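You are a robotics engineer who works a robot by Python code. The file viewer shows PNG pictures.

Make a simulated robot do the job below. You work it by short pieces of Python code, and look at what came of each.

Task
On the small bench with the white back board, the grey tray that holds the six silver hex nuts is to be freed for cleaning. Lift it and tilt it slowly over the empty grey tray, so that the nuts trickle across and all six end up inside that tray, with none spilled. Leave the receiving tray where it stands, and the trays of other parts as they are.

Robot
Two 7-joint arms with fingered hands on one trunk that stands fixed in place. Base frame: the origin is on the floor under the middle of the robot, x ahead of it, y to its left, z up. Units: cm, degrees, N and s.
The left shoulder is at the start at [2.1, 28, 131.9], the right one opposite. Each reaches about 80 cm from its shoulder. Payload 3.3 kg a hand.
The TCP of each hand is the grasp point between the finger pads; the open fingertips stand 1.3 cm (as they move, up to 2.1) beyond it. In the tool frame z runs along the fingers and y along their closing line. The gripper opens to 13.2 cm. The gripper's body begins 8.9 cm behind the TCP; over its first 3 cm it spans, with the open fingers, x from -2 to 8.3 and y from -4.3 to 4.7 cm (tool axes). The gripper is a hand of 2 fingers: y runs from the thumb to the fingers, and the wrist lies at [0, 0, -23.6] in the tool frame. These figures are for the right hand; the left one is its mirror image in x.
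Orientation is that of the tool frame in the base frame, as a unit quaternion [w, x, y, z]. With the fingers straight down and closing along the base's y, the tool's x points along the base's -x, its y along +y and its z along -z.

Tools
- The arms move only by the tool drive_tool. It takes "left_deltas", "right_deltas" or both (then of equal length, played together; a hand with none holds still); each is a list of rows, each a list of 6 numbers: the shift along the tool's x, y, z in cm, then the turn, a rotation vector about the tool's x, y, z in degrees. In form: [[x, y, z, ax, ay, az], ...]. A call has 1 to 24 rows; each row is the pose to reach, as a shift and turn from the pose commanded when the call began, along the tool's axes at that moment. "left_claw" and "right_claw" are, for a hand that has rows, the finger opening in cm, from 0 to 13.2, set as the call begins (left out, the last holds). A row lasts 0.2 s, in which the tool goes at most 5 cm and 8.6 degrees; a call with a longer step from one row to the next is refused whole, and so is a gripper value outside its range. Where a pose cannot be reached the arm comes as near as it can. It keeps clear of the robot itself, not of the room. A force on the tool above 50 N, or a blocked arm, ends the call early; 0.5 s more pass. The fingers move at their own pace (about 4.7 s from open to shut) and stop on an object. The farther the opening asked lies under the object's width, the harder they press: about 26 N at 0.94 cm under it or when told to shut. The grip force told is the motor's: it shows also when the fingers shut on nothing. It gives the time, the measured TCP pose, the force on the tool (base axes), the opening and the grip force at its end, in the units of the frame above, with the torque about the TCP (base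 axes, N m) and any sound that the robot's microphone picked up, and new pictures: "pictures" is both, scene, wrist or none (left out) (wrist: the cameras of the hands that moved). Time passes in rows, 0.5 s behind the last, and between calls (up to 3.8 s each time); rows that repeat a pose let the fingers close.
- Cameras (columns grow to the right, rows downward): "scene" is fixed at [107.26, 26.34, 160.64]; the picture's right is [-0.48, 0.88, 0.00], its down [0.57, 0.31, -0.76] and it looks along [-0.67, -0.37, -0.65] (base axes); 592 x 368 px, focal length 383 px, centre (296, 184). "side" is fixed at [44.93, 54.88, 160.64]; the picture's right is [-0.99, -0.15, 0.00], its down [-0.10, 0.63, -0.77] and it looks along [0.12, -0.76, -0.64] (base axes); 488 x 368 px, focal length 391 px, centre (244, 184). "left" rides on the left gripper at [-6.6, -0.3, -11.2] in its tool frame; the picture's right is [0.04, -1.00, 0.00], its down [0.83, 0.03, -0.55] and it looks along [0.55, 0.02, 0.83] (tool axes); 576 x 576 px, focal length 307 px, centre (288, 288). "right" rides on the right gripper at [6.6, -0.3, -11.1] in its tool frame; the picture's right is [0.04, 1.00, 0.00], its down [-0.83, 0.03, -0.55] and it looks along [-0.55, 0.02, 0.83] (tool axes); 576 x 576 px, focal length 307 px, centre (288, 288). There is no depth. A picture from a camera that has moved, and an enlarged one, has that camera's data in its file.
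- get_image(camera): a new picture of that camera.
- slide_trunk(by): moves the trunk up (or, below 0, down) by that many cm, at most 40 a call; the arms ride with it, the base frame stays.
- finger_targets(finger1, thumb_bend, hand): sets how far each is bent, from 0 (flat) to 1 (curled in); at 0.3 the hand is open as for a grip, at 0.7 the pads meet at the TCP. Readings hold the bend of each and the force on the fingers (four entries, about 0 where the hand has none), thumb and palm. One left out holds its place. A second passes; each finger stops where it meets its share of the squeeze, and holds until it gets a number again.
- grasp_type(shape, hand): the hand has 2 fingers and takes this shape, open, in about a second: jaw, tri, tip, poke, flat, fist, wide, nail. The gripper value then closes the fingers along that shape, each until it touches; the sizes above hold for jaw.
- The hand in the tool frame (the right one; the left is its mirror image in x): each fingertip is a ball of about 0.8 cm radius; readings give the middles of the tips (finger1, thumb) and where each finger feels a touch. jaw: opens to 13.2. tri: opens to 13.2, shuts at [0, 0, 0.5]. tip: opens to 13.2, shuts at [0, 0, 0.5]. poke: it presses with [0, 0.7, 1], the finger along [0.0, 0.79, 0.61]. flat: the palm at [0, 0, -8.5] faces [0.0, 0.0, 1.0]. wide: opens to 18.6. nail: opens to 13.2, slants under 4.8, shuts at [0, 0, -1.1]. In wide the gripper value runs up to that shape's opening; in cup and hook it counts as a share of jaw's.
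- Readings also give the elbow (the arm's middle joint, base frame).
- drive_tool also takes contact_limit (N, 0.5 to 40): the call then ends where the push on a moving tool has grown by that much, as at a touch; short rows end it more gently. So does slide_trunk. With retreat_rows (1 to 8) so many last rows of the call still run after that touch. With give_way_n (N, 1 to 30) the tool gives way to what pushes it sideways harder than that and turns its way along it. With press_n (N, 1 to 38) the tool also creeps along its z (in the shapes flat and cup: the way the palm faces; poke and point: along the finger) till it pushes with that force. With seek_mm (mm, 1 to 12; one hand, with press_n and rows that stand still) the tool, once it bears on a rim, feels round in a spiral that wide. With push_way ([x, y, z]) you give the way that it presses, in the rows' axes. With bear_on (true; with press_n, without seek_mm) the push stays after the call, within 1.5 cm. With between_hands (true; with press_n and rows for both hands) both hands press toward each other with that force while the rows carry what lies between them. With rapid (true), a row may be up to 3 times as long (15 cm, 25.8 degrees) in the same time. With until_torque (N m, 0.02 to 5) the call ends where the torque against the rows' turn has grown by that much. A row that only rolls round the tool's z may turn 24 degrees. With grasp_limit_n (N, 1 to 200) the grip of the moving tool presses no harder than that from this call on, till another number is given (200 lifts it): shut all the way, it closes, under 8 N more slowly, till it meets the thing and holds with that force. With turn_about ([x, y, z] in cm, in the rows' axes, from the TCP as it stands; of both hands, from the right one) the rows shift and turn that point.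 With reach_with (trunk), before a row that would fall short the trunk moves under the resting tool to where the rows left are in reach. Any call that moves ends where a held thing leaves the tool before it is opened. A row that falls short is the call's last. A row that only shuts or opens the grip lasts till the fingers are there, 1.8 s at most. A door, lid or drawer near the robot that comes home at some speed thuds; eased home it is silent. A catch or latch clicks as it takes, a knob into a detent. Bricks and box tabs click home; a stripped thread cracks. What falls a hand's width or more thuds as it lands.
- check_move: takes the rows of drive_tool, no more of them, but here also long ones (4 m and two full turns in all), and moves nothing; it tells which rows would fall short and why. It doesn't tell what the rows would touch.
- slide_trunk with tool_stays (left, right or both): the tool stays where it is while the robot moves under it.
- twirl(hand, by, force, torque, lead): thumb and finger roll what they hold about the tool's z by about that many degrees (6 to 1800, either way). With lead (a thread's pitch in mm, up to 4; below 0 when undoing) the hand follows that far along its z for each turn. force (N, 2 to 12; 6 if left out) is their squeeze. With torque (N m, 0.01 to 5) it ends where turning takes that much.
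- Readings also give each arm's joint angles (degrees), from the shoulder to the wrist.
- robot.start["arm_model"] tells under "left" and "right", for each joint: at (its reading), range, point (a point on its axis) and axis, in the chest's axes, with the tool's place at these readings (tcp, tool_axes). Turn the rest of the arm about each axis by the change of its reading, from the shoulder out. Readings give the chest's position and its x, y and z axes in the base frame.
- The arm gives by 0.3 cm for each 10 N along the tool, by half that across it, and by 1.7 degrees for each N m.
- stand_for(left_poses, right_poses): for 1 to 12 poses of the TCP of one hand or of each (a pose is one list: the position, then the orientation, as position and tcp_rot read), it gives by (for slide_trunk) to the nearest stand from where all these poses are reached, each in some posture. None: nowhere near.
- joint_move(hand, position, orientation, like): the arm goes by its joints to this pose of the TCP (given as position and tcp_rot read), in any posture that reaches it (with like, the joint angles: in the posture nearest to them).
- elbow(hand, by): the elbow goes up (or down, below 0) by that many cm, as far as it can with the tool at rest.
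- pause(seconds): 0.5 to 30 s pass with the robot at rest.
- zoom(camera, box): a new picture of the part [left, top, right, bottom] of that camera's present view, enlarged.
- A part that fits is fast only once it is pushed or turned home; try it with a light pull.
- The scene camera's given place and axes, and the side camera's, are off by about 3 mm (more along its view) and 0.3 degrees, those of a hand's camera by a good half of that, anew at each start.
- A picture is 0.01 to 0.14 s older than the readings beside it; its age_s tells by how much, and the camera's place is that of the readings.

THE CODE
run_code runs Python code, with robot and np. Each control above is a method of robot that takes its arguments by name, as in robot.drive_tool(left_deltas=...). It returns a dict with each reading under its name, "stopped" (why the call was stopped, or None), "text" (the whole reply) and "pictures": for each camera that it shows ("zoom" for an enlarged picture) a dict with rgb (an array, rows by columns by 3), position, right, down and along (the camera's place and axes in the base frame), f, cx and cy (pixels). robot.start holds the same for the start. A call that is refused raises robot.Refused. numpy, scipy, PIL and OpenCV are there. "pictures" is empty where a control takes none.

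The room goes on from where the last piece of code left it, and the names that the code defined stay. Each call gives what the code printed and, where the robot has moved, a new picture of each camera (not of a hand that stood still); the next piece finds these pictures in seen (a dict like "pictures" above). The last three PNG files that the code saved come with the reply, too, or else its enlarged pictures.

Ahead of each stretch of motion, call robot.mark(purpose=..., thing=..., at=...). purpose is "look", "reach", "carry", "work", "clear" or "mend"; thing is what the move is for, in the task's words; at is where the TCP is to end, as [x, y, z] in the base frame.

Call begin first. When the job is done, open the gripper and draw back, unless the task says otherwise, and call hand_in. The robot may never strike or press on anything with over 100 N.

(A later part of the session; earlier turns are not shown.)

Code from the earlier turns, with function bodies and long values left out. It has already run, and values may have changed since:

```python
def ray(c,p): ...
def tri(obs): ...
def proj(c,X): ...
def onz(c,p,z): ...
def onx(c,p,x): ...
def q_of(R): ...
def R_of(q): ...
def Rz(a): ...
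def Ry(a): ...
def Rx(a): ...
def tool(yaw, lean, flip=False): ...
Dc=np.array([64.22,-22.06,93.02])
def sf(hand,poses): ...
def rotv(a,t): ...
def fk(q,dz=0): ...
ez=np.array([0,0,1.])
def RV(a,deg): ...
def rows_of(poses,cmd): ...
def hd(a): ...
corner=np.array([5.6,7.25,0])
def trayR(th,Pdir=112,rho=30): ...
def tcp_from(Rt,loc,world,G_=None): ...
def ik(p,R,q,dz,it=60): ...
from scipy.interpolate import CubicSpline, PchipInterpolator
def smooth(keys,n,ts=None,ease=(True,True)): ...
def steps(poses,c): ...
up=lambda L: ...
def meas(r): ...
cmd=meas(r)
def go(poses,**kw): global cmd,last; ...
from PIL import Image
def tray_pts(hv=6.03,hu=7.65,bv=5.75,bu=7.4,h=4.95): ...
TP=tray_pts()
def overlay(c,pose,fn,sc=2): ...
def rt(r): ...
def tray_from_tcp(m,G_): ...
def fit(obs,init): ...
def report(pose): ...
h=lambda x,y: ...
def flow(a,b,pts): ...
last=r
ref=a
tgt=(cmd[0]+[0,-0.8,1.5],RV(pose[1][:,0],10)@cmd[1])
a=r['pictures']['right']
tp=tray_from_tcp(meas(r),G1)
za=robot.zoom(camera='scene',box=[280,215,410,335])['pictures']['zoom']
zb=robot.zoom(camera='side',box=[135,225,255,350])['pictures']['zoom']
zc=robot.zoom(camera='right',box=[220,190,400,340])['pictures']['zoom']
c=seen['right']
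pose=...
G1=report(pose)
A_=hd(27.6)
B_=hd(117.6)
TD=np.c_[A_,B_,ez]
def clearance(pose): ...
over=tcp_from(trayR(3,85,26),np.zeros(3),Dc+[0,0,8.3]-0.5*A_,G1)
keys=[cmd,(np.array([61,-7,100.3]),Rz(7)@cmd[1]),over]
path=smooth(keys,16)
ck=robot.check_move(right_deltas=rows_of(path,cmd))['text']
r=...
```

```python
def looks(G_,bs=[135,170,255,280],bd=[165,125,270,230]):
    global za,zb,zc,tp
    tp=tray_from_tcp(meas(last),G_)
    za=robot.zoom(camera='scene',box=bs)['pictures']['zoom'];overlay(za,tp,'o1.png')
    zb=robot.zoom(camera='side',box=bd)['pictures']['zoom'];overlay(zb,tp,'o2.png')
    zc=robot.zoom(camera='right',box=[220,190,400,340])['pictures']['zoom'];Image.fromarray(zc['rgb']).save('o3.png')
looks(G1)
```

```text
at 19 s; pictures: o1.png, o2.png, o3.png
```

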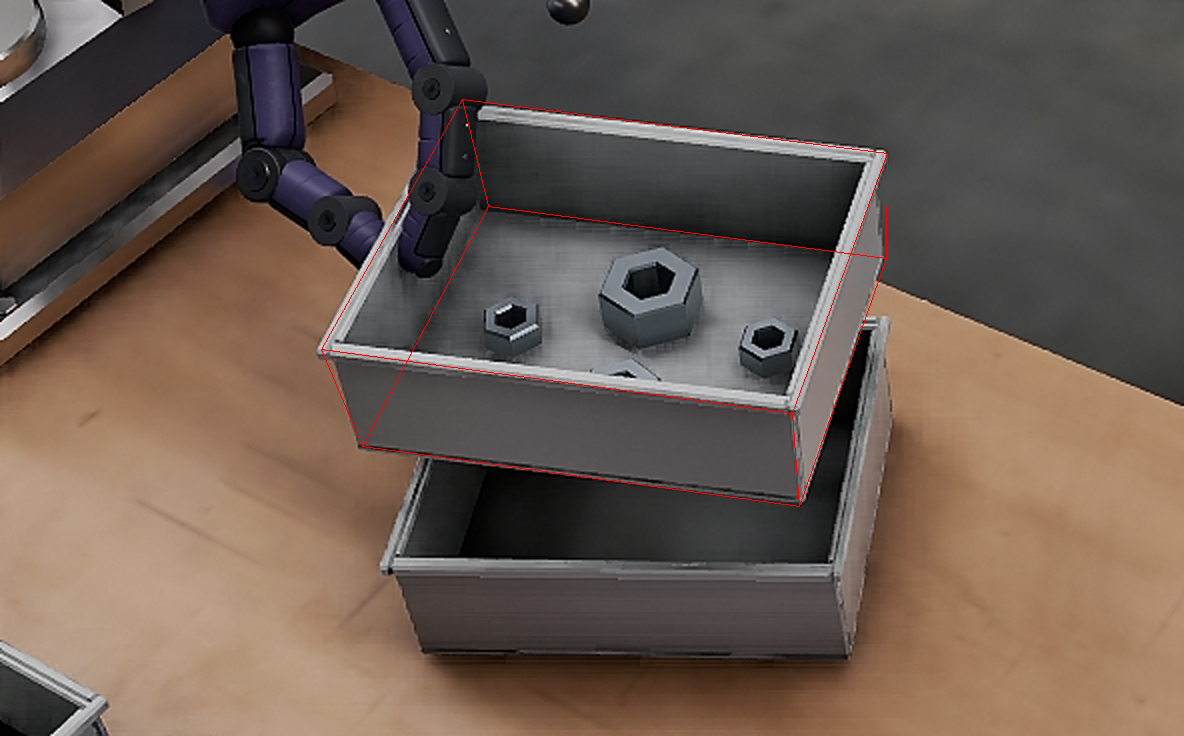

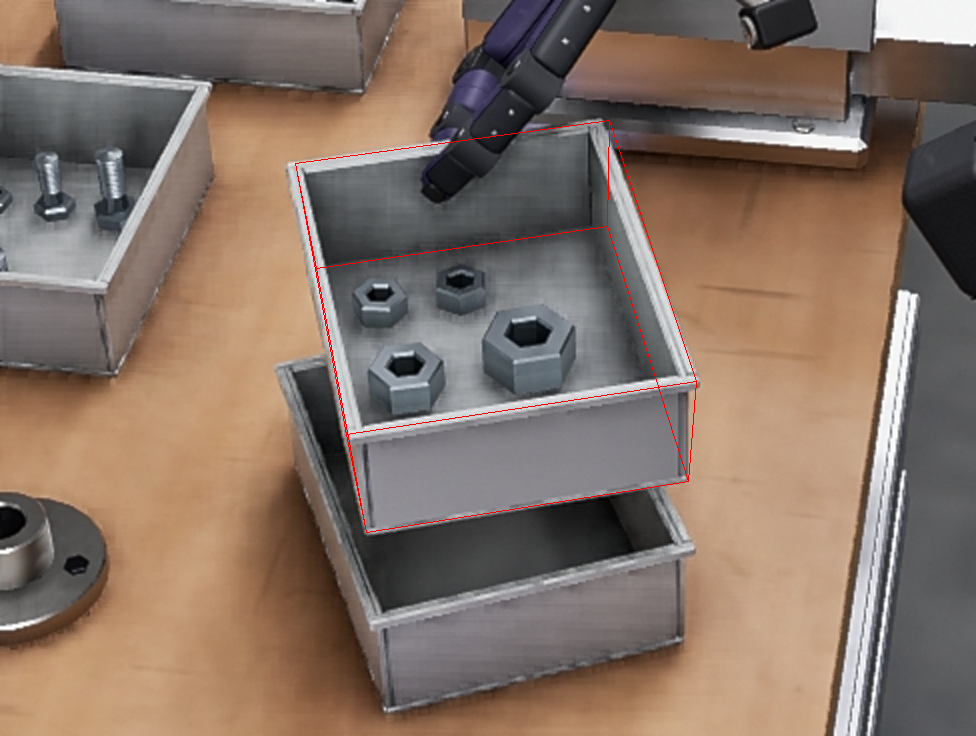

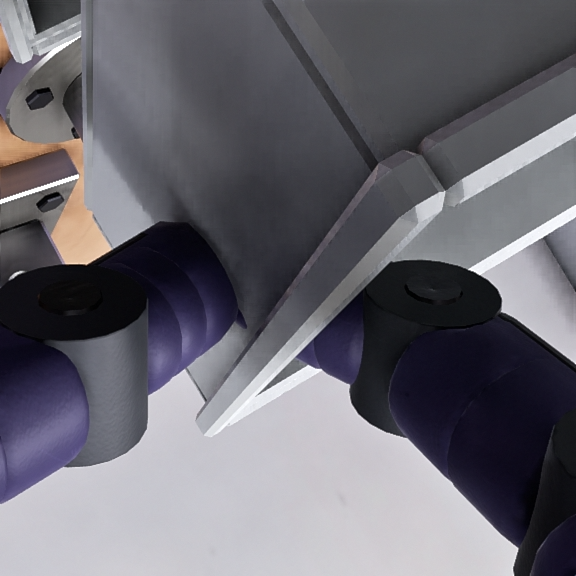

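```python
def pour_pose(th,Pd,rho,b,a_,z,G_):
    return tcp_from(trayR(th,Pd,rho),corner,np.r_[Dc[:2],z]+b*B_+a_*A_,G_)
t=tray_from_tcp(cmd,G1);cw=t[0]+t[1]@corner;l=TD.T@(cw-Dc);print(l)
K=np.array([[3,85,26,l[1],l[0],cw[2]],[20,87,28,5.5,3.5,100.0],[40,92,29,3.2,1.8,98.8],[58,99,30,1.2,1.5,97.3]])
def pour_path(K,n,G_,ease=(True,True)):
    f=PchipInterpolator(K[:,0] if K[-1,0]>K[0,0] else -K[:,0],K)
    w=np.ones(n)
    if ease[0]: w[:2]*=[.4,.75]
    if ease[1]: w[-2:]*=[.75,.4]
    s=K[0,0]+(K[-1,0]-K[0,0])*np.cumsum(w)/w.sum()
    return [pour_pose(*f(x if K[-1,0]>K[0,0] else -x),G_) for x in s]
path=pour_path(K,24,G1)
print(steps(path,cmd),np.array([clearance(tray_from_tcp(p,G1)) for p in path]))
ck=robot.check_move(right_deltas=rows_of(path,cmd))['text'];print(ck)
if 'every row' in ck and min(clearance(tray_from_tcp(p,G1)) for p in path)>1.6:
    robot.mark(purpose='work',thing='tilt the nut tray over the empty grey tray',at=[float(x) for x in path[-1][0]])
    r=go(path);rt(r);looks(G1,[135,160,255,280],[160,110,280,230])
```

```text
[5.89 6.55 7.83]
(np.float64(0.6231211884273581), np.float64(2.720976972460664)) [2.5  2.4  2.37 2.42 2.56 2.75 2.97 3.21 3.24 3.26 3.26 3.26 3.26 3.26
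 3.26 3.28 3.29 3.31 3.32 3.33 3.35 3.36 3.38 3.39]
right hand would fall short: row 13, 14, 15, 16, 17, 18, 19, 20, 21, 22, 23, 24 (row 13: joint 3 at its end (1 is at the shoulder); short by 0.7 cm and 3.0 degrees; no clear posture reaches the last pose from here; it does with the tool turned by [-20.0, -21.0, -8.0] degrees about the base axes; with reach_with the robot looks for a place from which the rows are in reach)
right fingertips at the last pose, as now bent (base frame): [[68.9, -28.3, 109.7], [69.6, -29.2, 110.3]]
at 19 s; pictures: scene, side
```

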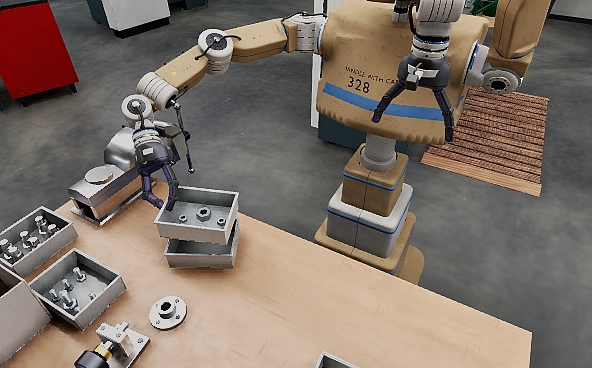

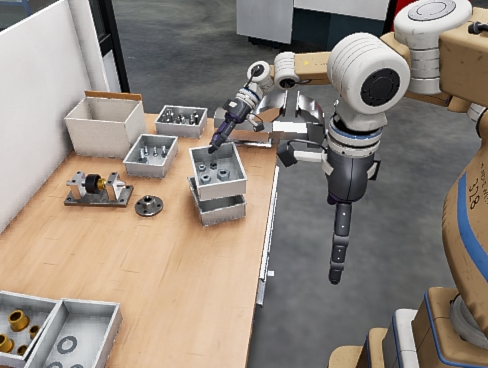

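```python
shn=np.array([2.7,-28.05,120.8])
def wd(p): return round(float(np.linalg.norm(p[0]-23.6*p[1][:,2]-shn)),1)
print(wd(cmd),cmd[0]-23.6*cmd[1][:,2])
def with_spring(G_,deg): # tray springs back in the pinch by deg
    return (G_[0],Rx(-deg)@G_[1])
for nm,K_ in {'a':[[20,84,26,5.5,3.5,99.8],[40,84,26,3.2,2,98.3],[58,90,26,1.2,1.5,96.8]],'b':[[20,82,28,5.5,4,99.8],[40,80,28,3.2,2.5,98.3],[58,84,28,1.2,2,96.8]]}.items():
    K=np.array([[3,85,26,l[1],l[0],cw[2]]]+K_)
    path=pour_path(K,24,G1);print(nm,[wd(p) for p in path[::3]],path[-1][0]-23.6*path[-1][1][:,2],min(clearance(tray_from_tcp(p,G1)) for p in path))
    print(robot.check_move(right_deltas=rows_of(path,cmd))['text'])
    rest=[pour_pose(th,Pd,22,-2,2.3,z_,with_spring(G1,sp)) for th,Pd,z_,sp in [(70,100,96,18),(85,110,94.5,25),(100,118,93.5,32),(115,124,93,38),(130,128,93,42),(140,128,93,45)]]
    print([wd(p) for p in rest],[p[0]-23.6*p[1][:,2] for p in rest]);print(robot.check_move(right_deltas=rows_of(path[2::3]+rest,cmd))['text'])
```

```text
55.6 [ 55.36 -44.92 114.69]
a [55.4, 53.9, 52.9, 52.5, 52.5, 52.8, 53.6, 54.7] [ 56.72 -27.45 131.14] 2.3188799486517744
right hand would fall short: row 21, 22, 23, 24 (row 21: joint 3 at its end (1 is at the shoulder); short by 0.7 cm and 3.0 degrees; another posture of the arm reaches the last pose; with reach_with the robot looks for a place from which the rows are in reach)
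right fingertips at the last pose, as now bent (base frame): [[66.5, -28.9, 109.3], [67.0, -29.9, 110.0]]
[52.6, 49.6, 46.4, 44.9, 45.7, 48.1] [array([ 54.36, -20.58, 127.44]), array([ 50.48, -14.82, 121.98]), array([ 45.69, -11.62, 114.71]), array([ 41.72, -10.76, 106.78]), array([ 39.34, -11.24,  99.21]), array([ 39.06, -11.43,  94.07])]
right hand would fall short: row 7, 8, 9, 14 (row 7: joint 3 at its end (1 is at the shoulder); short by 0.7 cm and 4.0 degrees; another posture of the arm reaches the last pose; with reach_with the robot looks for a place from which the rows are in reach)
right fingertips at the last pose, as now bent (base frame): [[60.9, -13.7, 104.1], [60.5, -12.4, 104.5]]
b [55.4, 54.4, 53.5, 52.9, 52.8, 53.2, 54.2, 55.4] [ 57.59 -26.58 131.37] 2.248385271613385
right hand would fall short: row 19, 20, 21, 22, 23, 24 (row 19: joint 3 at its end (1 is at the shoulder); short by 0.4 cm and 2.0 degrees; another posture of the arm reaches the last pose; with reach_with the robot looks for a place from which the rows are in reach)
right fingertips at the last pose, as now bent (base frame): [[66.6, -28.8, 109.2], [67.0, -29.9, 109.9]]
[52.6, 49.6, 46.4, 44.9, 45.7, 48.1] [array([ 54.36, -20.58, 127.44]), array([ 50.48, -14.82, 121.98]), array([ 45.69, -11.62, 114.71]), array([ 41.72, -10.76, 106.78]), array([ 39.34, -11.24,  99.21]), array([ 39.06, -11.43,  94.07])]
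right hand would fall short: row 7, 8, 9, 14 (row 7: joint 3 at its end (1 is at the shoulder); short by 1.2 cm and 8.0 degrees; another posture of the arm reaches the last pose; with reach_with the robot looks for a place from which the rows are in reach)
right fingertips at the last pose, as now bent (base frame): [[60.9, -13.7, 104.1], [60.5, -12.4, 104.5]]
at 19 s; pictures: scene, side
```

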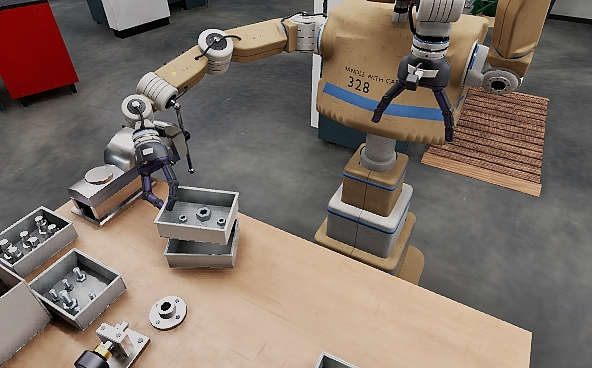

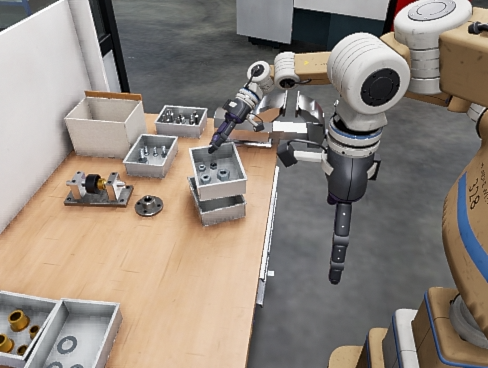

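```python
for K_ in ([[20,85,27,5.5,3.3,99.8],[40,86,25,3.2,1.2,98.3],[60,93,20,1.0,0.5,96.6]],[[20,85,27,5.5,3.0,99.8],[40,87,23,3.2,0.7,98.2],[60,95,17,1.0,0.0,96.6]]):
    K=np.array([[3,85,26,l[1],l[0],cw[2]]]+K_)
    path=pour_path(K,24,G1);cl=min(clearance(tray_from_tcp(p,G1)) for p in path);print([wd(p) for p in path[2::3]],cl)
    ck=robot.check_move(right_deltas=rows_of(path,cmd))['text'];print(ck)
    if 'every row' in ck and cl>1.6:
        robot.mark(purpose='work',thing='tilt the nut tray over the empty grey tray',at=[float(x) for x in path[-1][0]])
        r=go(path);rt(r);looks(G1,[135,160,255,280],[160,110,280,230]);break
```

```text
[54.9, 54.1, 53.3, 52.7, 52.2, 51.9, 51.5, 51.0] 1.7930857786770455
every row is in reach
right fingertips at the last pose, as now bent (base frame): [[64.6, -29.1, 109.5], [65.0, -30.1, 110.2]]
stopped None err [-0.17  0.24  0.38] [ 0.19  0.21 -0.1 ]
clock: 25.0
right_position: [64.53, -29.4, 110.43]
right_tcp_rot: [0.232, -0.274, 0.924, -0.129]
right_wrist_force: [0.4, 0.4, -2.9]
right_ft_torque: [-0.12, -0.04, -0.01]
right_width: 0.0
right_gripper_force: 26.4
right_shape: jaw
right_bend: [0.71, 0.69]
right_finger forces: [28.2, 0.0, 0.0, 0.0, 25.9, 0.0]
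right_fingertips: [[-0.05, 0.59, 0.45], [0.04, -0.7, 0.31]]
right_touch: [[-0.05, 0.21, 0.33], [0.01, -0.27, 0.57]]
right_joint angles: [120.4, 9.1, -128.8, 43.9, -64.4, 21.1, 5.7]
right_elbow: [28.69, -30.62, 133.34]
right joints allow a turn about the tool's z of: [210.0, -190.0]
trunk travel left (down, up): [-49.0, 27.1]
chest position: [1.07, -0.04, 120.7]
chest axes: [[0.9996, 0.0, -0.0267], [0.0, 1.0, 0.0006], [0.0267, -0.0006, 0.9996]]
at 25 s; pictures: scene, right, side, o1.png, o2.png, o3.png
```

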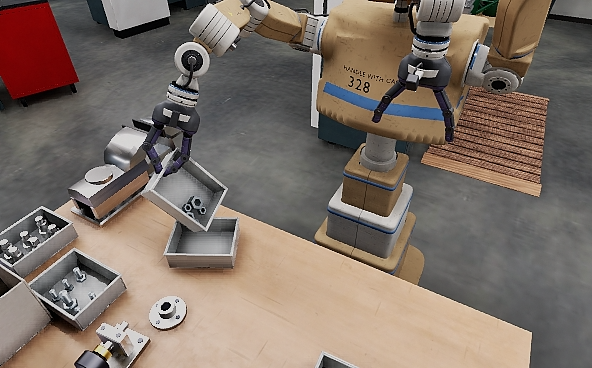

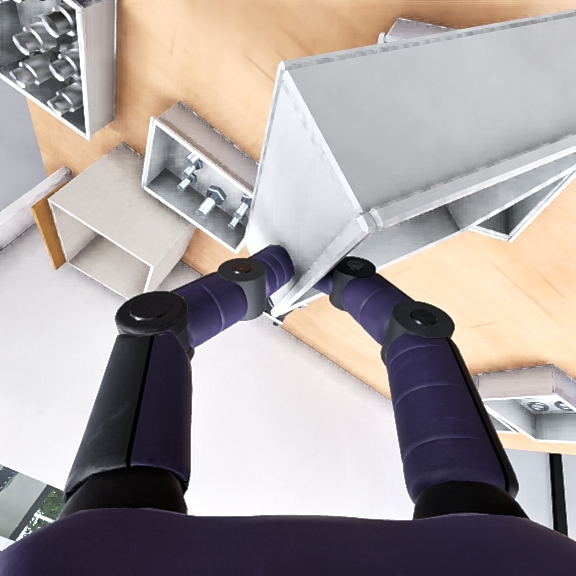

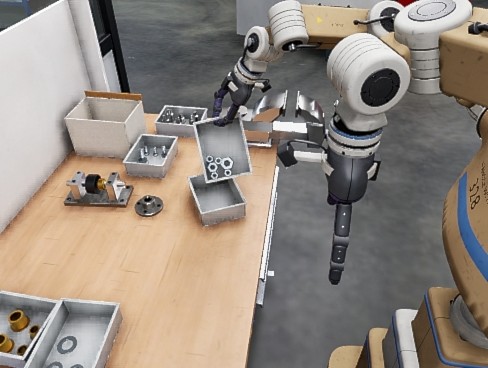

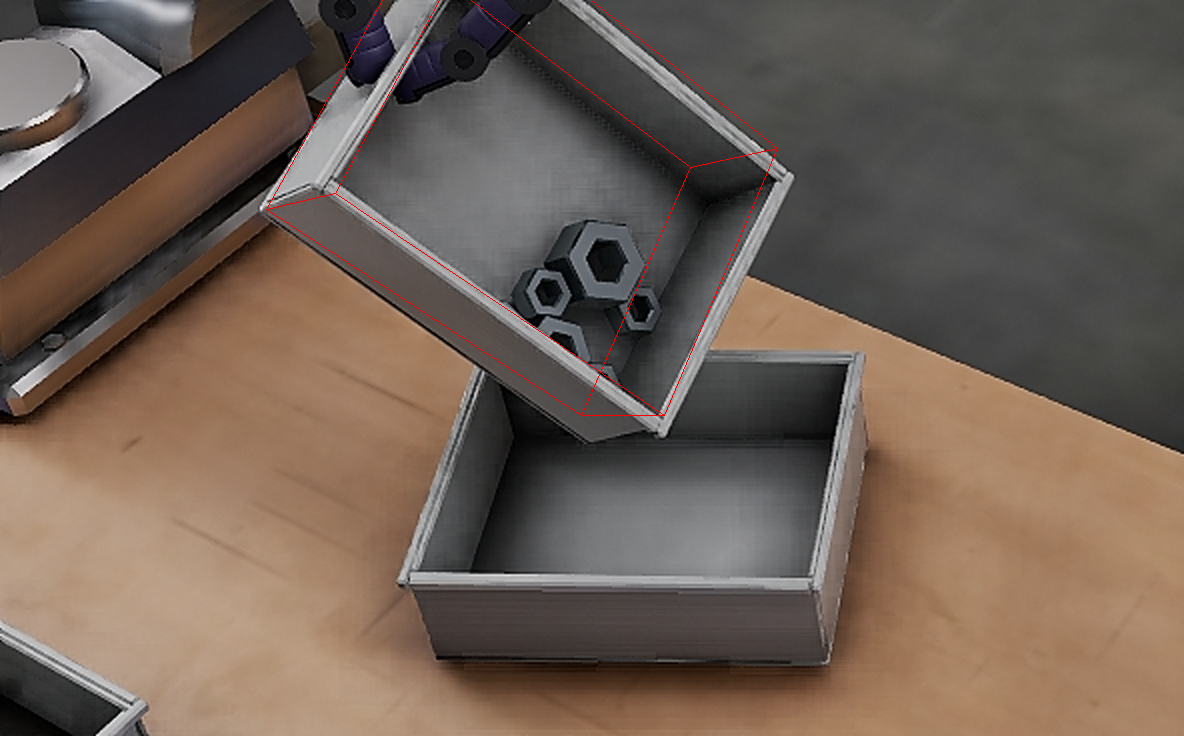

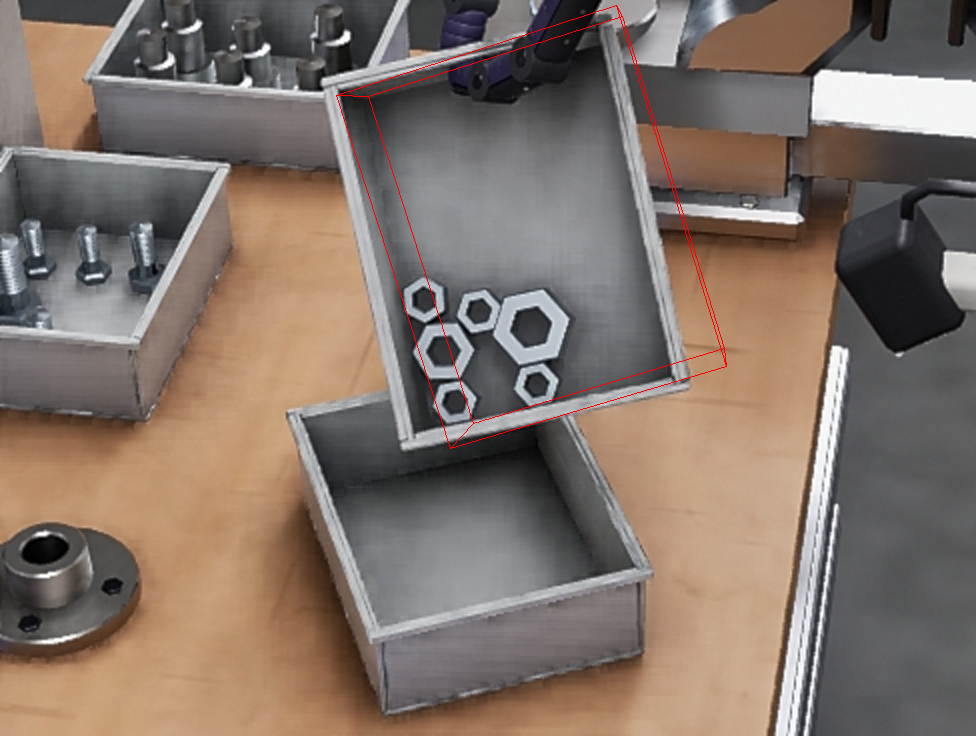

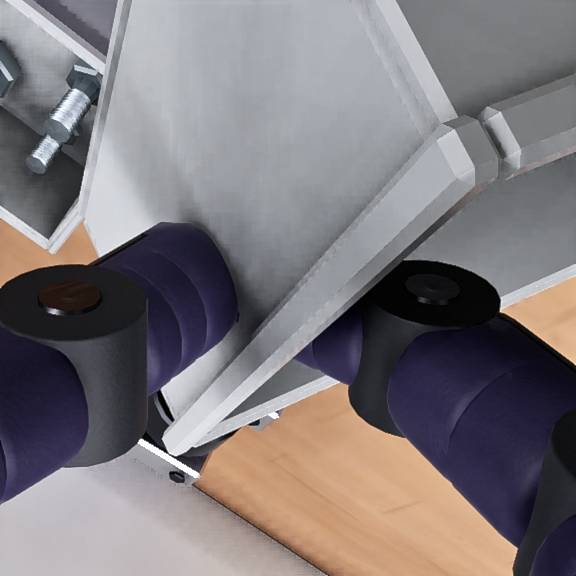

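```python
c=seen['right']
pose=fit([(za,3,h(327,187)),(za,2,h(664,437)),(za,1,h(794,176)),(za,6,h(588,444)),(za,7,h(261,208)),(zb,3,h(322,82)),(zb,0,h(608,12)),(zb,1,h(690,389)),(zb,2,h(402,449)),(c,4,(283,62)),(zc,0,(482,160)),(zc,3,(170,452))],tp)
G2=report(pose)
def inD(X): return (np.array(X)-Dc)@TD
print('corners in receiving frame\n',inD(TP@pose[1].T+pose[0]),clearance(pose))
def on_tray(c,px,pose,w):
    o,d=ray(c,px);o=pose[1].T@(o-pose[0]);d=pose[1].T@d;return o+d*(w-o[2])/d[2]
for px,w in [((424,299),-3.6),((479,311),-3.6),((532,326),-3),((443,350),-3.3),((455,401),-3.6),((536,384),-3.6)]: print(on_tray(zb,h(*px),pose,w))
```

```text
res [0.25 0.01 0.07 0.02 0.2  0.19 0.28 0.07 0.14 0.13 0.14 0.1 ]
corners
 [[ 58.76 -29.78 112.21]
 [ 54.29 -21.25 100.32]
 [ 65.82 -18.93  97.65]
 [ 70.29 -27.46 109.54]
 [ 59.09 -33.58 109.04]
 [ 54.76 -25.34  97.54]
 [ 65.75 -23.13  94.99]
 [ 70.08 -31.37 106.49]]
tilt 53.9 rho 15.9 P 91.8
tcp in tray [-0.05 -7.74 -0.89] turn since grasp [6.94 2.31 7.54] closing line [-0.19  0.87  0.46]
tips in tray [[ 0.17 -7.03 -0.86]
 [ 0.25 -8.2  -1.43]]
corners in receiving frame
 [[ -8.41  -4.31  19.19]
 [ -8.42   5.32   7.3 ]
 [  2.87   2.03   4.63]
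 [  2.88  -7.6   16.52]
 [ -9.89  -7.83  16.02]
 [ -9.9    1.48   4.52]
 [  0.87  -1.66   1.97]
 [  0.88 -10.97  13.47]] 2.9490886381726527
[ 4.61  1.74 -3.6 ]
[ 2.4   2.72 -3.6 ]
[ 0.23  3.82 -3.  ]
[ 4.21  4.03 -3.3 ]
[ 4.21  6.25 -3.6 ]
[ 0.66  6.24 -3.6 ]
at 25 s; pictures: none, as the robot has not moved
```

```python
corner=np.array([2.6,7.25,0])
def pour_path2(K,n,G_):
    sg=1 if K[-1,0]>K[0,0] else -1
    f=PchipInterpolator(sg*K[:,0],K);w=np.ones(n);w[:2]*=[.4,.75];w[-2:]*=[.75,.4]
    s=K[0,0]+(K[-1,0]-K[0,0])*np.cumsum(w)/w.sum()
    return [pour_pose(*f(sg*x)[:6],with_spring(G_,f(sg*x)[6])) for x in s],[f(sg*x)[6] for x in s]
def state(G_):
    t=tray_from_tcp(cmd,G_);cw=t[0]+t[1]@corner;l=inD(cw);g=t[1].T@[0,0,-1.]
    return [np.degrees(np.arccos(-g[2])),np.degrees(np.arctan2(t[1][1,2],t[1][0,2])),np.degrees(np.arctan2(g[0],g[1])),l[1],l[0],cw[2],0]
s0=state(G2);print(np.array(s0))
K=np.array([s0,[70,102,16,1.0,-0.2,96.2,6],[85,112,17,-0.5,-0.2,94.9,13]])
path,sp=pour_path2(K,22,G2);print(steps(path,cmd),[wd(p) for p in path[::3]])
cls=[min(clearance(tray_from_tcp(p,with_spring(G2,k*s))) for p,s in zip(path,sp)) for k in (0.3,1,1.8)];print(cls)
ck=robot.check_move(right_deltas=rows_of(path,cmd))['text'];print(ck)
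if 'every row' in ck and min(cls)>0.7:
    robot.mark(purpose='work',thing='tilt the nut tray over the empty grey tray',at=[float(x) for x in path[-1][0]])
    r=go(path);rt(r);looks(with_spring(G2,13),[135,145,265,275],[160,110,280,230])
```

```text
[54.11 92.08 15.67  2.37 -0.3  98.3   0.  ]
(np.float64(0.3215144602943603), np.float64(2.580640514379083)) [51.1, 51.3, 51.3, 51.1, 50.7, 50.1, 49.4, 48.8]
[0.14208480755640146, 1.4622327143537044, 2.0311362633934853]
every row is in reach
right fingertips at the last pose, as now bent (base frame): [[66.7, -24.0, 109.3], [67.3, -24.1, 110.5]]
at 25 s; pictures: scene, side
```

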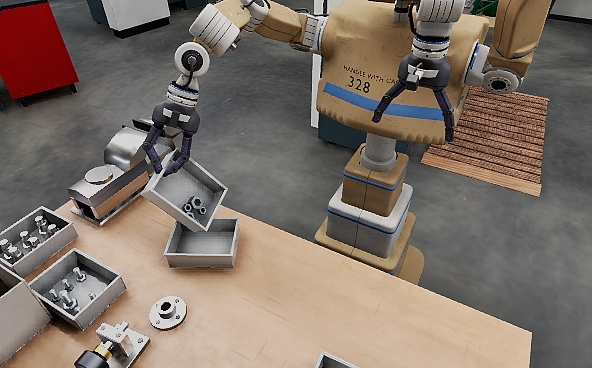

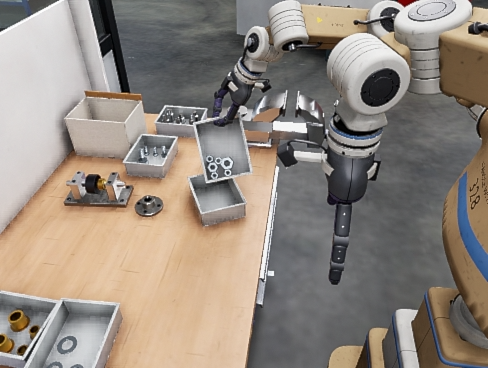

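```python
K=np.array([s0,[70,103,16,1.3,-0.2,96.4,5.5],[83,112,17,0.3,-0.2,95.2,11]])
path,sp=pour_path2(K,20,G2)
cls=[min(clearance(tray_from_tcp(p,with_spring(G2,k*s))) for p,s in zip(path,sp)) for k in (0.3,1,1.8)];print(cls)
ck=robot.check_move(right_deltas=rows_of(path,cmd))['text'];print(ck)
if 'every row' in ck and min(cls)>0.7:
    robot.mark(purpose='work',thing='tilt the nut tray over the empty grey tray',at=[float(x) for x in path[-1][0]])
    r=go(path);rt(r);looks(with_spring(G2,11),[135,145,265,275],[160,110,280,230])
```

```text
[0.5157312825741293, 2.11857206245121, 2.223485327663381]
every row is in reach
right fingertips at the last pose, as now bent (base frame): [[66.5, -23.7, 109.5], [67.1, -23.9, 110.6]]
at 25 s; pictures: scene, side
```

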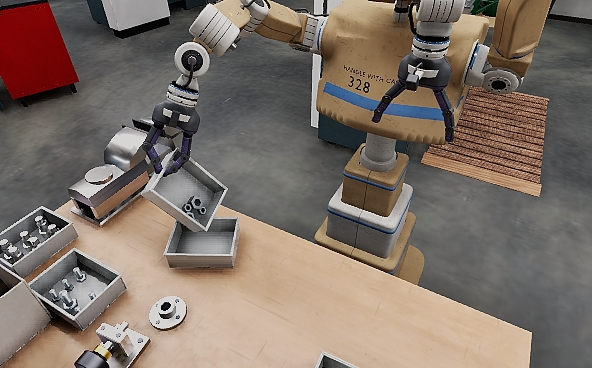

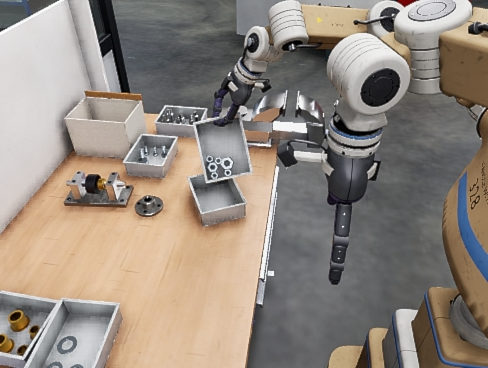

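```python
robot.mark(purpose='work',thing='tilt the nut tray over the empty grey tray',at=[float(x) for x in path[-1][0]])
r=go(path);rt(r);looks(with_spring(G2,11),[135,145,265,275],[160,110,280,230])
```

```text
stopped None err [-0.2   0.16  0.15] [-0.04 -0.17 -0.13]
clock: 29.9
right_position: [66.44, -23.56, 110.24]
right_tcp_rot: [0.214, -0.497, 0.739, -0.401]
right_wrist_force: [-0.7, -0.3, -2.9]
right_ft_torque: [0.01, -0.04, 0.03]
right_width: 0.06
right_gripper_force: 26.5
right_shape: jaw
right_bend: [0.71, 0.69]
right_finger forces: [26.1, 0.1, 0.1, 0.0, 23.3, 0.0]
right_fingertips: [[0.04, 0.45, 0.34], [0.06, -0.8, 0.43]]
right_touch: [[-0.01, 0.0, 0.27], [-0.01, -0.32, 0.49]]
right_joint angles: [117.0, -1.4, -125.5, 56.7, -68.9, -13.2, -10.6]
right_elbow: [29.6, -24.78, 132.2]
right joints allow a turn about the tool's z of: [360.0, -170.0]
trunk travel left (down, up): [-49.0, 27.1]
chest position: [1.07, 0.01, 120.88]
chest axes: [[0.9996, 0.0, -0.0265], [0.0, 1.0, 0.0001], [0.0265, -0.0001, 0.9996]]
at 30 s; pictures: scene, right, side, o1.png, o2.png, o3.png
```

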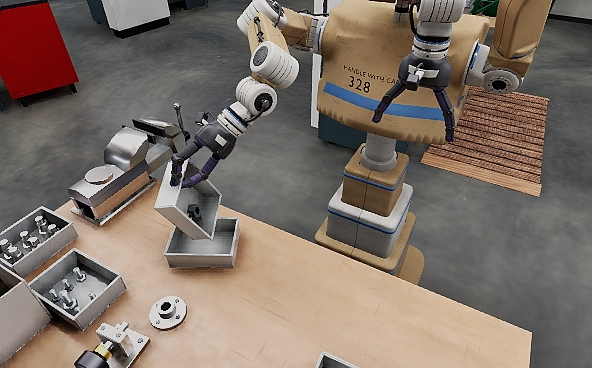

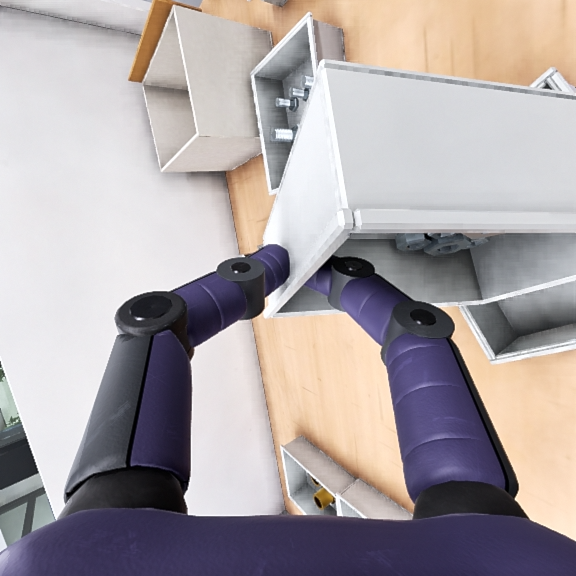

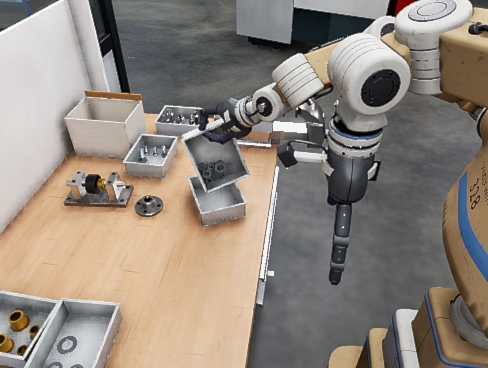

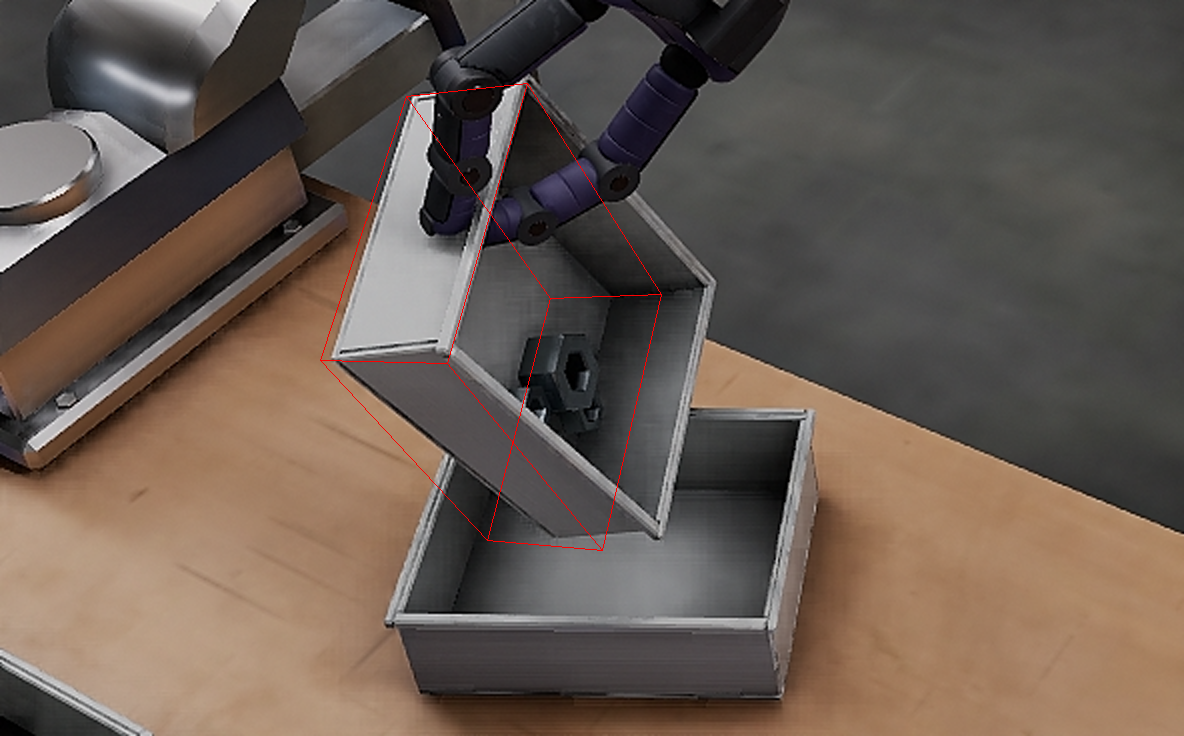

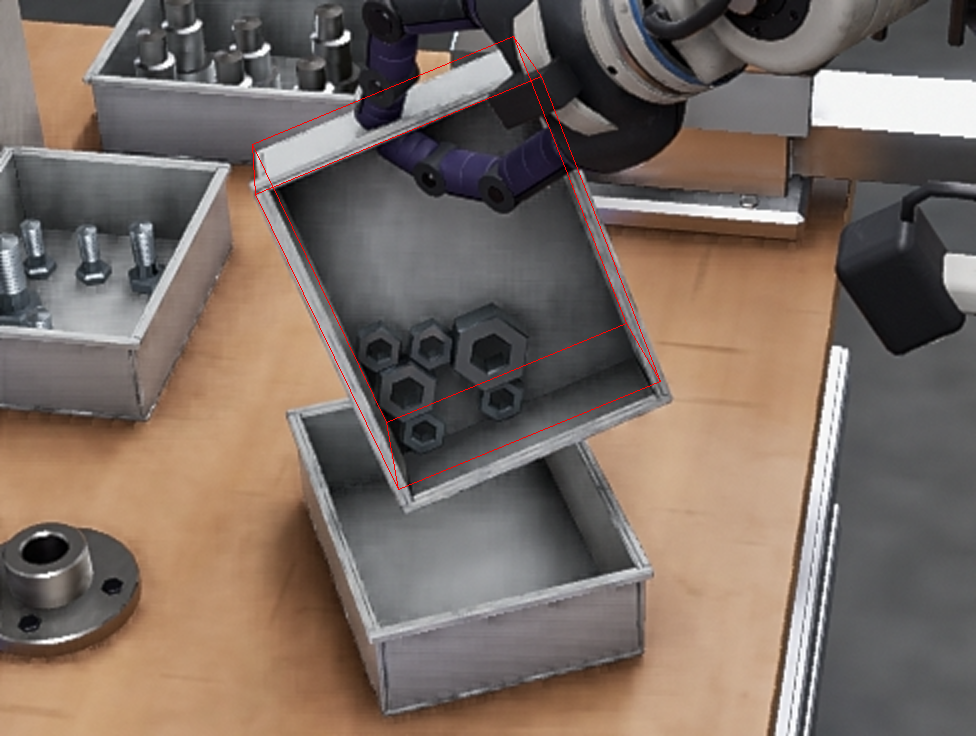

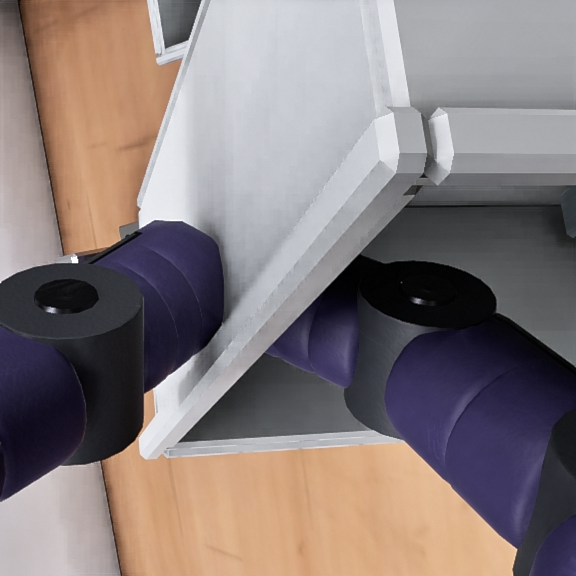

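```python
c=seen['right']
pose=fit([(za,3,h(446,356)),(za,2,h(662,540)),(za,1,h(717,282)),(za,0,h(529,76)),(za,6,h(555,538)),(za,7,h(333,359)),(zb,3,h(253,192)),(zb,1,h(673,402)),(zb,2,h(406,513)),(c,4,(322,62)),(zc,0,(412,160)),(zc,3,(147,457)),(c,2,(482,304))],tp)
G3=report(pose)
print('corners in receiving frame\n',inD(TP@pose[1].T+pose[0]),clearance(pose));print(np.array(state(G3)))
```

```text
res [0.01 0.04 0.03 0.11 0.1  0.19 0.2  0.13 0.1  0.17 0.12 0.05 0.11]
corners
 [[ 60.82 -25.06 112.39]
 [ 55.09 -22.74  98.39]
 [ 65.63 -18.05  94.85]
 [ 71.36 -20.37 108.85]
 [ 62.51 -29.41 110.7 ]
 [ 56.97 -27.17  97.16]
 [ 67.02 -22.7   93.79]
 [ 72.56 -24.94 107.33]]
tilt 73.9 rho 17.8 P 108.9
tcp in tray [ 0.09 -7.56 -0.98] turn since grasp [-13.71   3.57   6.7 ] closing line [-0.18  0.98  0.12]
tips in tray [[ 0.2  -7.06 -1.2 ]
 [ 0.47 -8.26 -1.43]]
corners in receiving frame
 [[-4.4  -1.08 19.37]
 [-8.4   3.63  5.37]
 [ 3.1   2.9   1.83]
 [ 7.11 -1.81 15.83]
 [-4.92 -5.72 17.68]
 [-8.79 -1.17  4.14]
 [ 2.18 -1.86  0.77]
 [ 6.05 -6.42 14.31]] 2.544795716717143
[ 73.78 108.97  17.92   2.77  -0.01  96.09   0.  ]
at 30 s; pictures: none, as the robot has not moved
```

```python
K=np.array([state(G3),[86,115,18,1.1,-0.1,94.9,9],[98,119,18,0.0,-0.1,94.1,17]])
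path,sp=pour_path2(K,24,G3);print(steps(path,cmd),[wd(p) for p in path[::4]])
cls=[min(clearance(tray_from_tcp(p,with_spring(G3,k*s))) for p,s in zip(path,sp)) for k in (0.4,0.7,1,1.4)];print(cls)
ck=robot.check_move(right_deltas=rows_of(path,cmd))['text'];print(ck)
rest=[pour_pose(th,Pd,18,0,0,z_,with_spring(G3,s)) for th,Pd,z_,s in [(108,122,93.7,23),(116,124,93.5,27),(123,125,93.5,28),(130,126,93.5,29)]]
print([p[0]-23.6*p[1][:,2] for p in rest]);print(robot.check_move(right_deltas=rows_of(path[2::3]+rest,cmd))['text'])
if 'every row' in ck and min(cls)>0.3:
    robot.mark(purpose='work',thing='pour the hex nuts into the empty grey tray',at=[float(x) for x in path[-1][0]])
    r=go(path);rt(r);looks(with_spring(G3,17),[135,145,265,275],[160,110,280,230])
```

```text
(np.float64(0.2227337202707656), np.float64(2.058232709361062)) [48.9, 48.1, 47.3, 46.6, 46.0, 45.6]
[0.9148089700323987, 1.1290195412555917, 2.0658198555339795, 2.066892676632491]
every row is in reach
right fingertips at the last pose, as now bent (base frame): [[65.6, -20.4, 108.7], [66.0, -19.8, 109.8]]
[array([ 41.8 , -10.79, 105.19]), array([ 40.71, -11.21, 100.92]), array([ 40.14, -11.24,  97.96]), array([ 39.8 , -11.61,  94.98])]
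every row is in reach
right fingertips at the last pose, as now bent (base frame): [[61.1, -14.0, 105.7], [61.0, -12.9, 106.2]]
stopped None err [-0.26  0.09  0.11] [-0.09  0.02  0.04]
clock: 35.2
right_position: [65.26, -20.0, 109.07]
right_tcp_rot: [-0.198, 0.568, -0.467, 0.648]
right_wrist_force: [0.2, -0.2, -2.1]
right_ft_torque: [0.11, -0.05, -0.03]
right_width: 0.06
right_gripper_force: 25.5
right_shape: jaw
right_bend: [0.72, 0.69]
right_finger forces: [26.3, 0.0, 0.1, 0.1, 23.5, 0.1]
right_fingertips: [[0.01, 0.41, 0.33], [-0.05, -0.93, 0.44]]
right_touch: [[0.04, 0.01, 0.39], [-0.03, -0.39, 0.36]]
right_joint angles: [105.3, -6.8, -128.9, 70.6, -79.6, -57.0, -11.4]
right_elbow: [30.75, -22.53, 125.99]
right joints allow a turn about the tool's z of: [360.0, -170.0]
trunk travel left (down, up): [-49.0, 27.1]
chest position: [1.06, 0.02, 120.85]
chest axes: [[0.9996, 0.0, -0.0265], [0.0, 1.0, 0.0], [0.0265, 0.0, 0.9996]]
at 35 s; pictures: scene, right, side, o1.png, o2.png, o3.png
```

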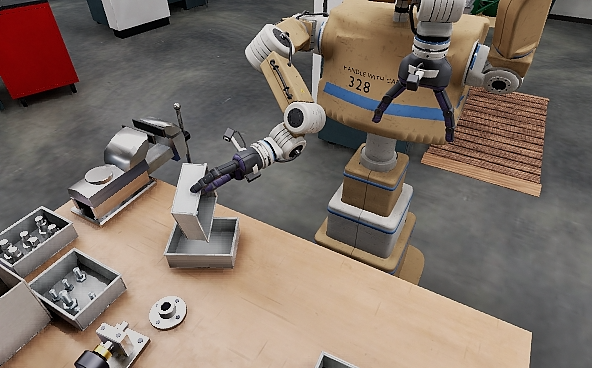

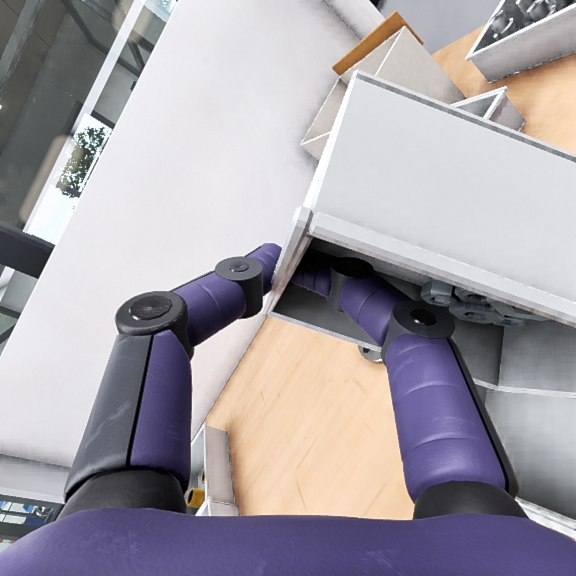

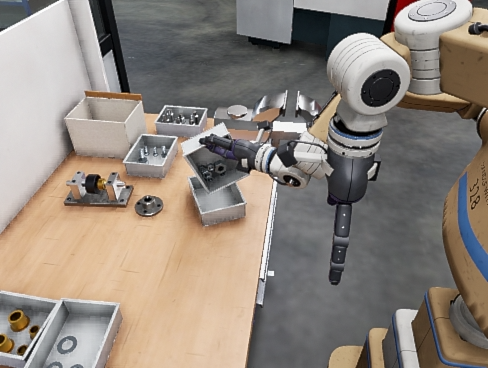

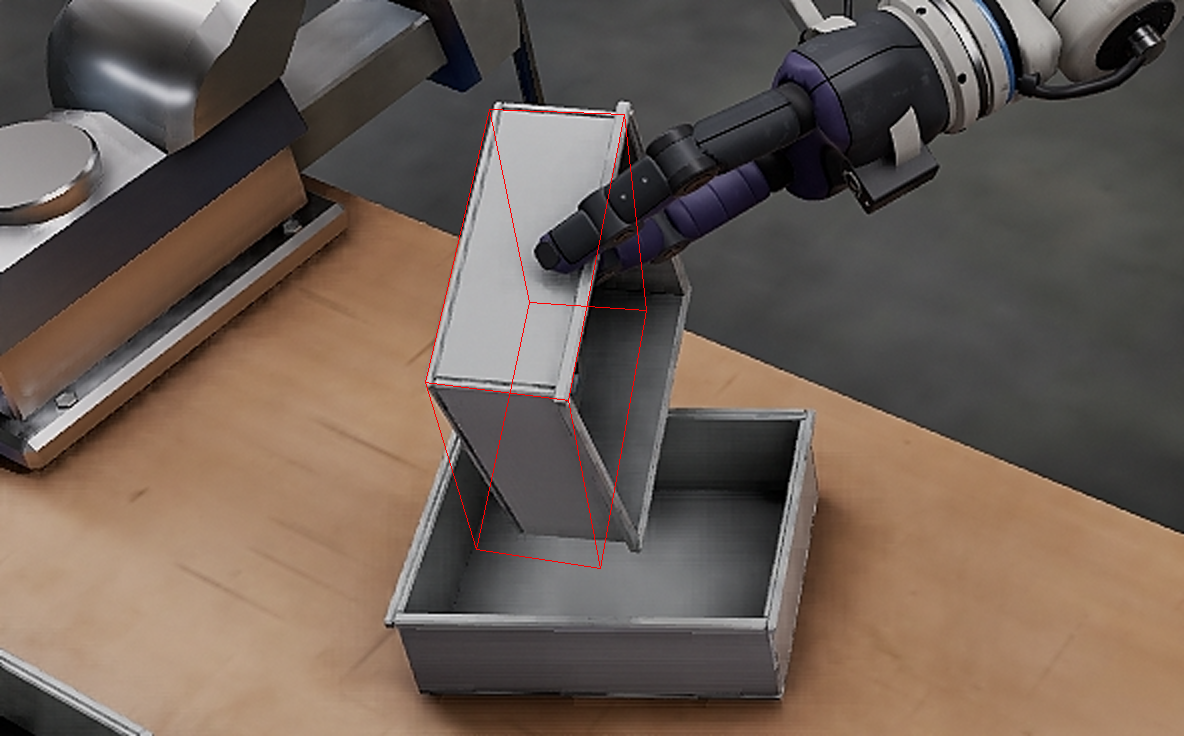

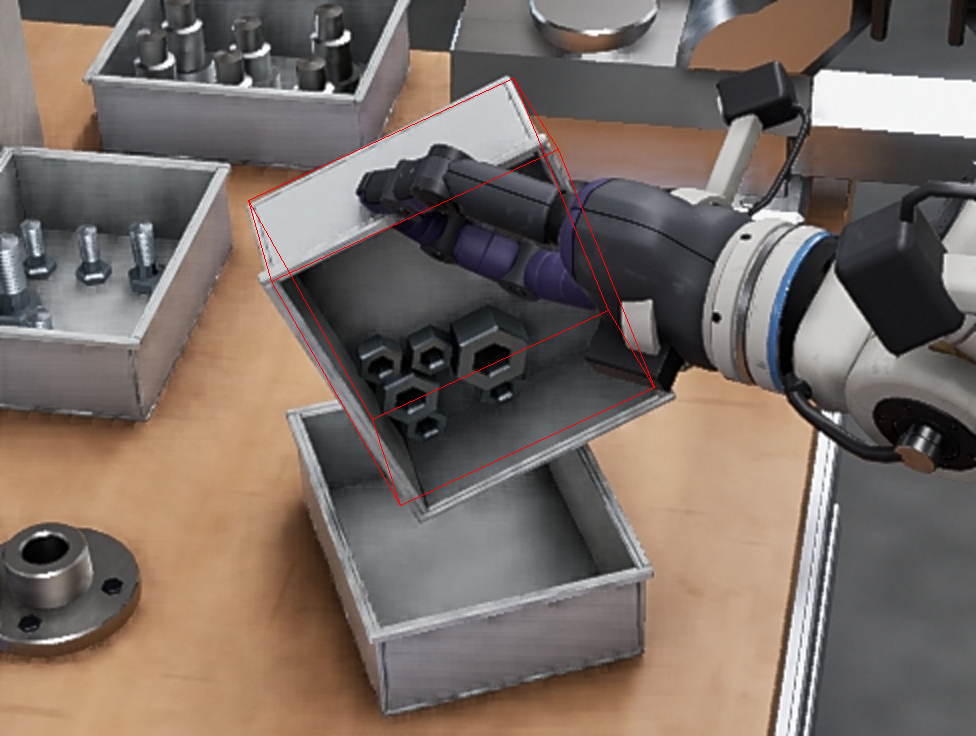

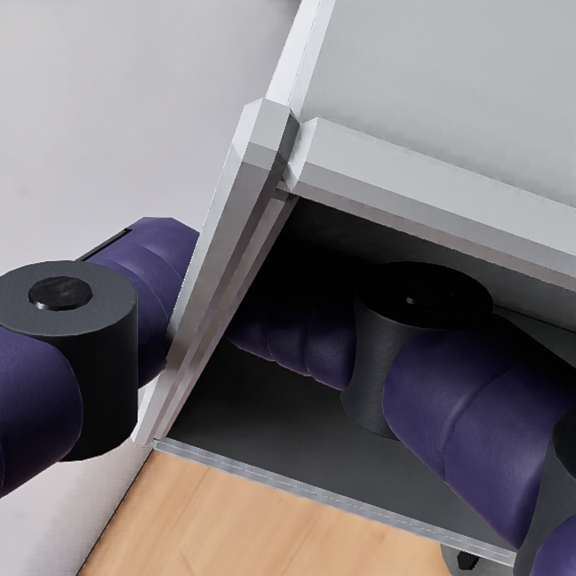

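```python
c=seen['right']
pose=fit([(za,3,h(569,404)),(za,2,h(641,551)),(za,1,h(691,289)),(za,0,h(631,101)),(za,6,h(520,533)),(za,7,h(430,386)),(za,4,h(496,102)),(zb,3,h(261,283)),(zb,1,h(676,398)),(zb,2,h(420,521)),(zb,7,h(248,201)),(zb,4,h(509,75)),(c,4,(355,70)),(zc,0,(250,163)),(zc,3,(135,444))],tp)
G4=report(pose)
print('corners in receiving frame\n',inD(TP@pose[1].T+pose[0]),clearance(pose));print(np.array(state(G4)))
```

```text
res [0.2  0.08 0.06 0.2  0.08 0.15 0.11 0.24 0.12 0.14 0.2  0.14 0.24 0.16
 0.27]
corners
 [[ 59.82 -21.23 111.67]
 [ 55.19 -24.27  97.41]
 [ 65.44 -19.6   93.09]
 [ 70.07 -16.57 107.35]
 [ 62.12 -25.63 111.59]
 [ 57.64 -28.57  97.8 ]
 [ 67.41 -24.12  93.68]
 [ 71.9  -21.19 107.47]]
tilt 92.9 rho 21.0 P 115.6
tcp in tray [-0.   -7.11 -1.1 ] turn since grasp [-36.57   4.29   2.31] closing line [-0.12  0.95 -0.28]
tips in tray [[ 0.16 -6.77 -1.46]
 [ 0.44 -8.04 -1.14]]
corners in receiving frame
 [[-3.51  2.77 18.65]
 [-9.02  2.23  4.39]
 [ 2.22  1.61  0.07]
 [ 7.73  2.15 14.33]
 [-3.52 -2.2  18.57]
 [-8.84 -2.72  4.78]
 [ 1.88 -3.31  0.66]
 [ 7.21 -2.78 14.45]] 2.6581470202505306
[ 92.87 115.55  20.96   1.63  -0.63  94.58   0.  ]
at 35 s; pictures: none, as the robot has not moved
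```

```python
K=np.array([state(G4),[99,117.5,20,0.2,-0.1,93.9,3.5],[108,120,19,-0.6,0.0,93.5,6.5],[118,123,18,-0.8,0.0,93.4,8]])
path,sp=pour_path2(K,24,G4);print(steps(path,cmd),[wd(p) for p in path[::4]],path[-1][0]-23.6*path[-1][1][:,2])
cls=[min(clearance(tray_from_tcp(p,with_spring(G4,k*s))) for p,s in zip(path,sp)) for k in (-0.7,0,1,1.8)];print(cls)
ck=robot.check_move(right_deltas=rows_of(path,cmd))['text'];print(ck)
if 'every row' in ck and min(cls)>0.4:
    robot.mark(purpose='work',thing='pour the hex nuts into the empty grey tray',at=[float(x) for x in path[-1][0]])
    r=go(path);rt(r);looks(with_spring(G4,4),[135,145,265,275],[160,110,280,230])
```

```text
(np.float64(0.29539169390459225), np.float64(1.8995658720243738)) [45.6, 45.8, 46.0, 46.1, 46.3, 46.6] [ 41.15 -13.54  98.56]
[0.9396202551347439, 0.9669559057538972, 1.3217479173726914, 0.7326249167071801]
every row is in reach
right fingertips at the last pose, as now bent (base frame): [[63.2, -17.1, 106.7], [63.2, -16.0, 107.5]]
stopped None err [-0.13  0.03  0.09] [-0.   -0.32 -0.03]
clock: 40.5
right_position: [62.94, -16.79, 106.78]
right_tcp_rot: [-0.187, 0.53, -0.211, 0.8]
right_wrist_force: [0.7, 0.2, -1.7]
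right_ft_torque: [0.08, 0.01, 0.01]
right_width: 0.06
right_gripper_force: 25.7
right_shape: jaw
right_bend: [0.72, 0.69]
right_finger forces: [25.3, 0.0, 0.0, 0.1, 24.3, 0.0]
right_fingertips: [[0.01, 0.41, 0.33], [-0.05, -0.93, 0.44]]
right_touch: [[0.13, -0.07, 0.5], [-0.04, -0.4, 0.34]]
right_joint angles: [88.9, -3.7, -133.5, 68.8, -67.5, -99.0, -34.6]
right_elbow: [31.33, -24.3, 118.23]
right joints allow a turn about the tool's z of: [250.0, -150.0]
trunk travel left (down, up): [-49.0, 27.1]
chest position: [1.04, 0.04, 120.85]
chest axes: [[0.9997, 0.0, -0.0263], [0.0, 1.0, -0.0001], [0.0263, 0.0001, 0.9997]]
at 40 s; pictures: scene, right, side, o1.png, o2.png, o3.png
```

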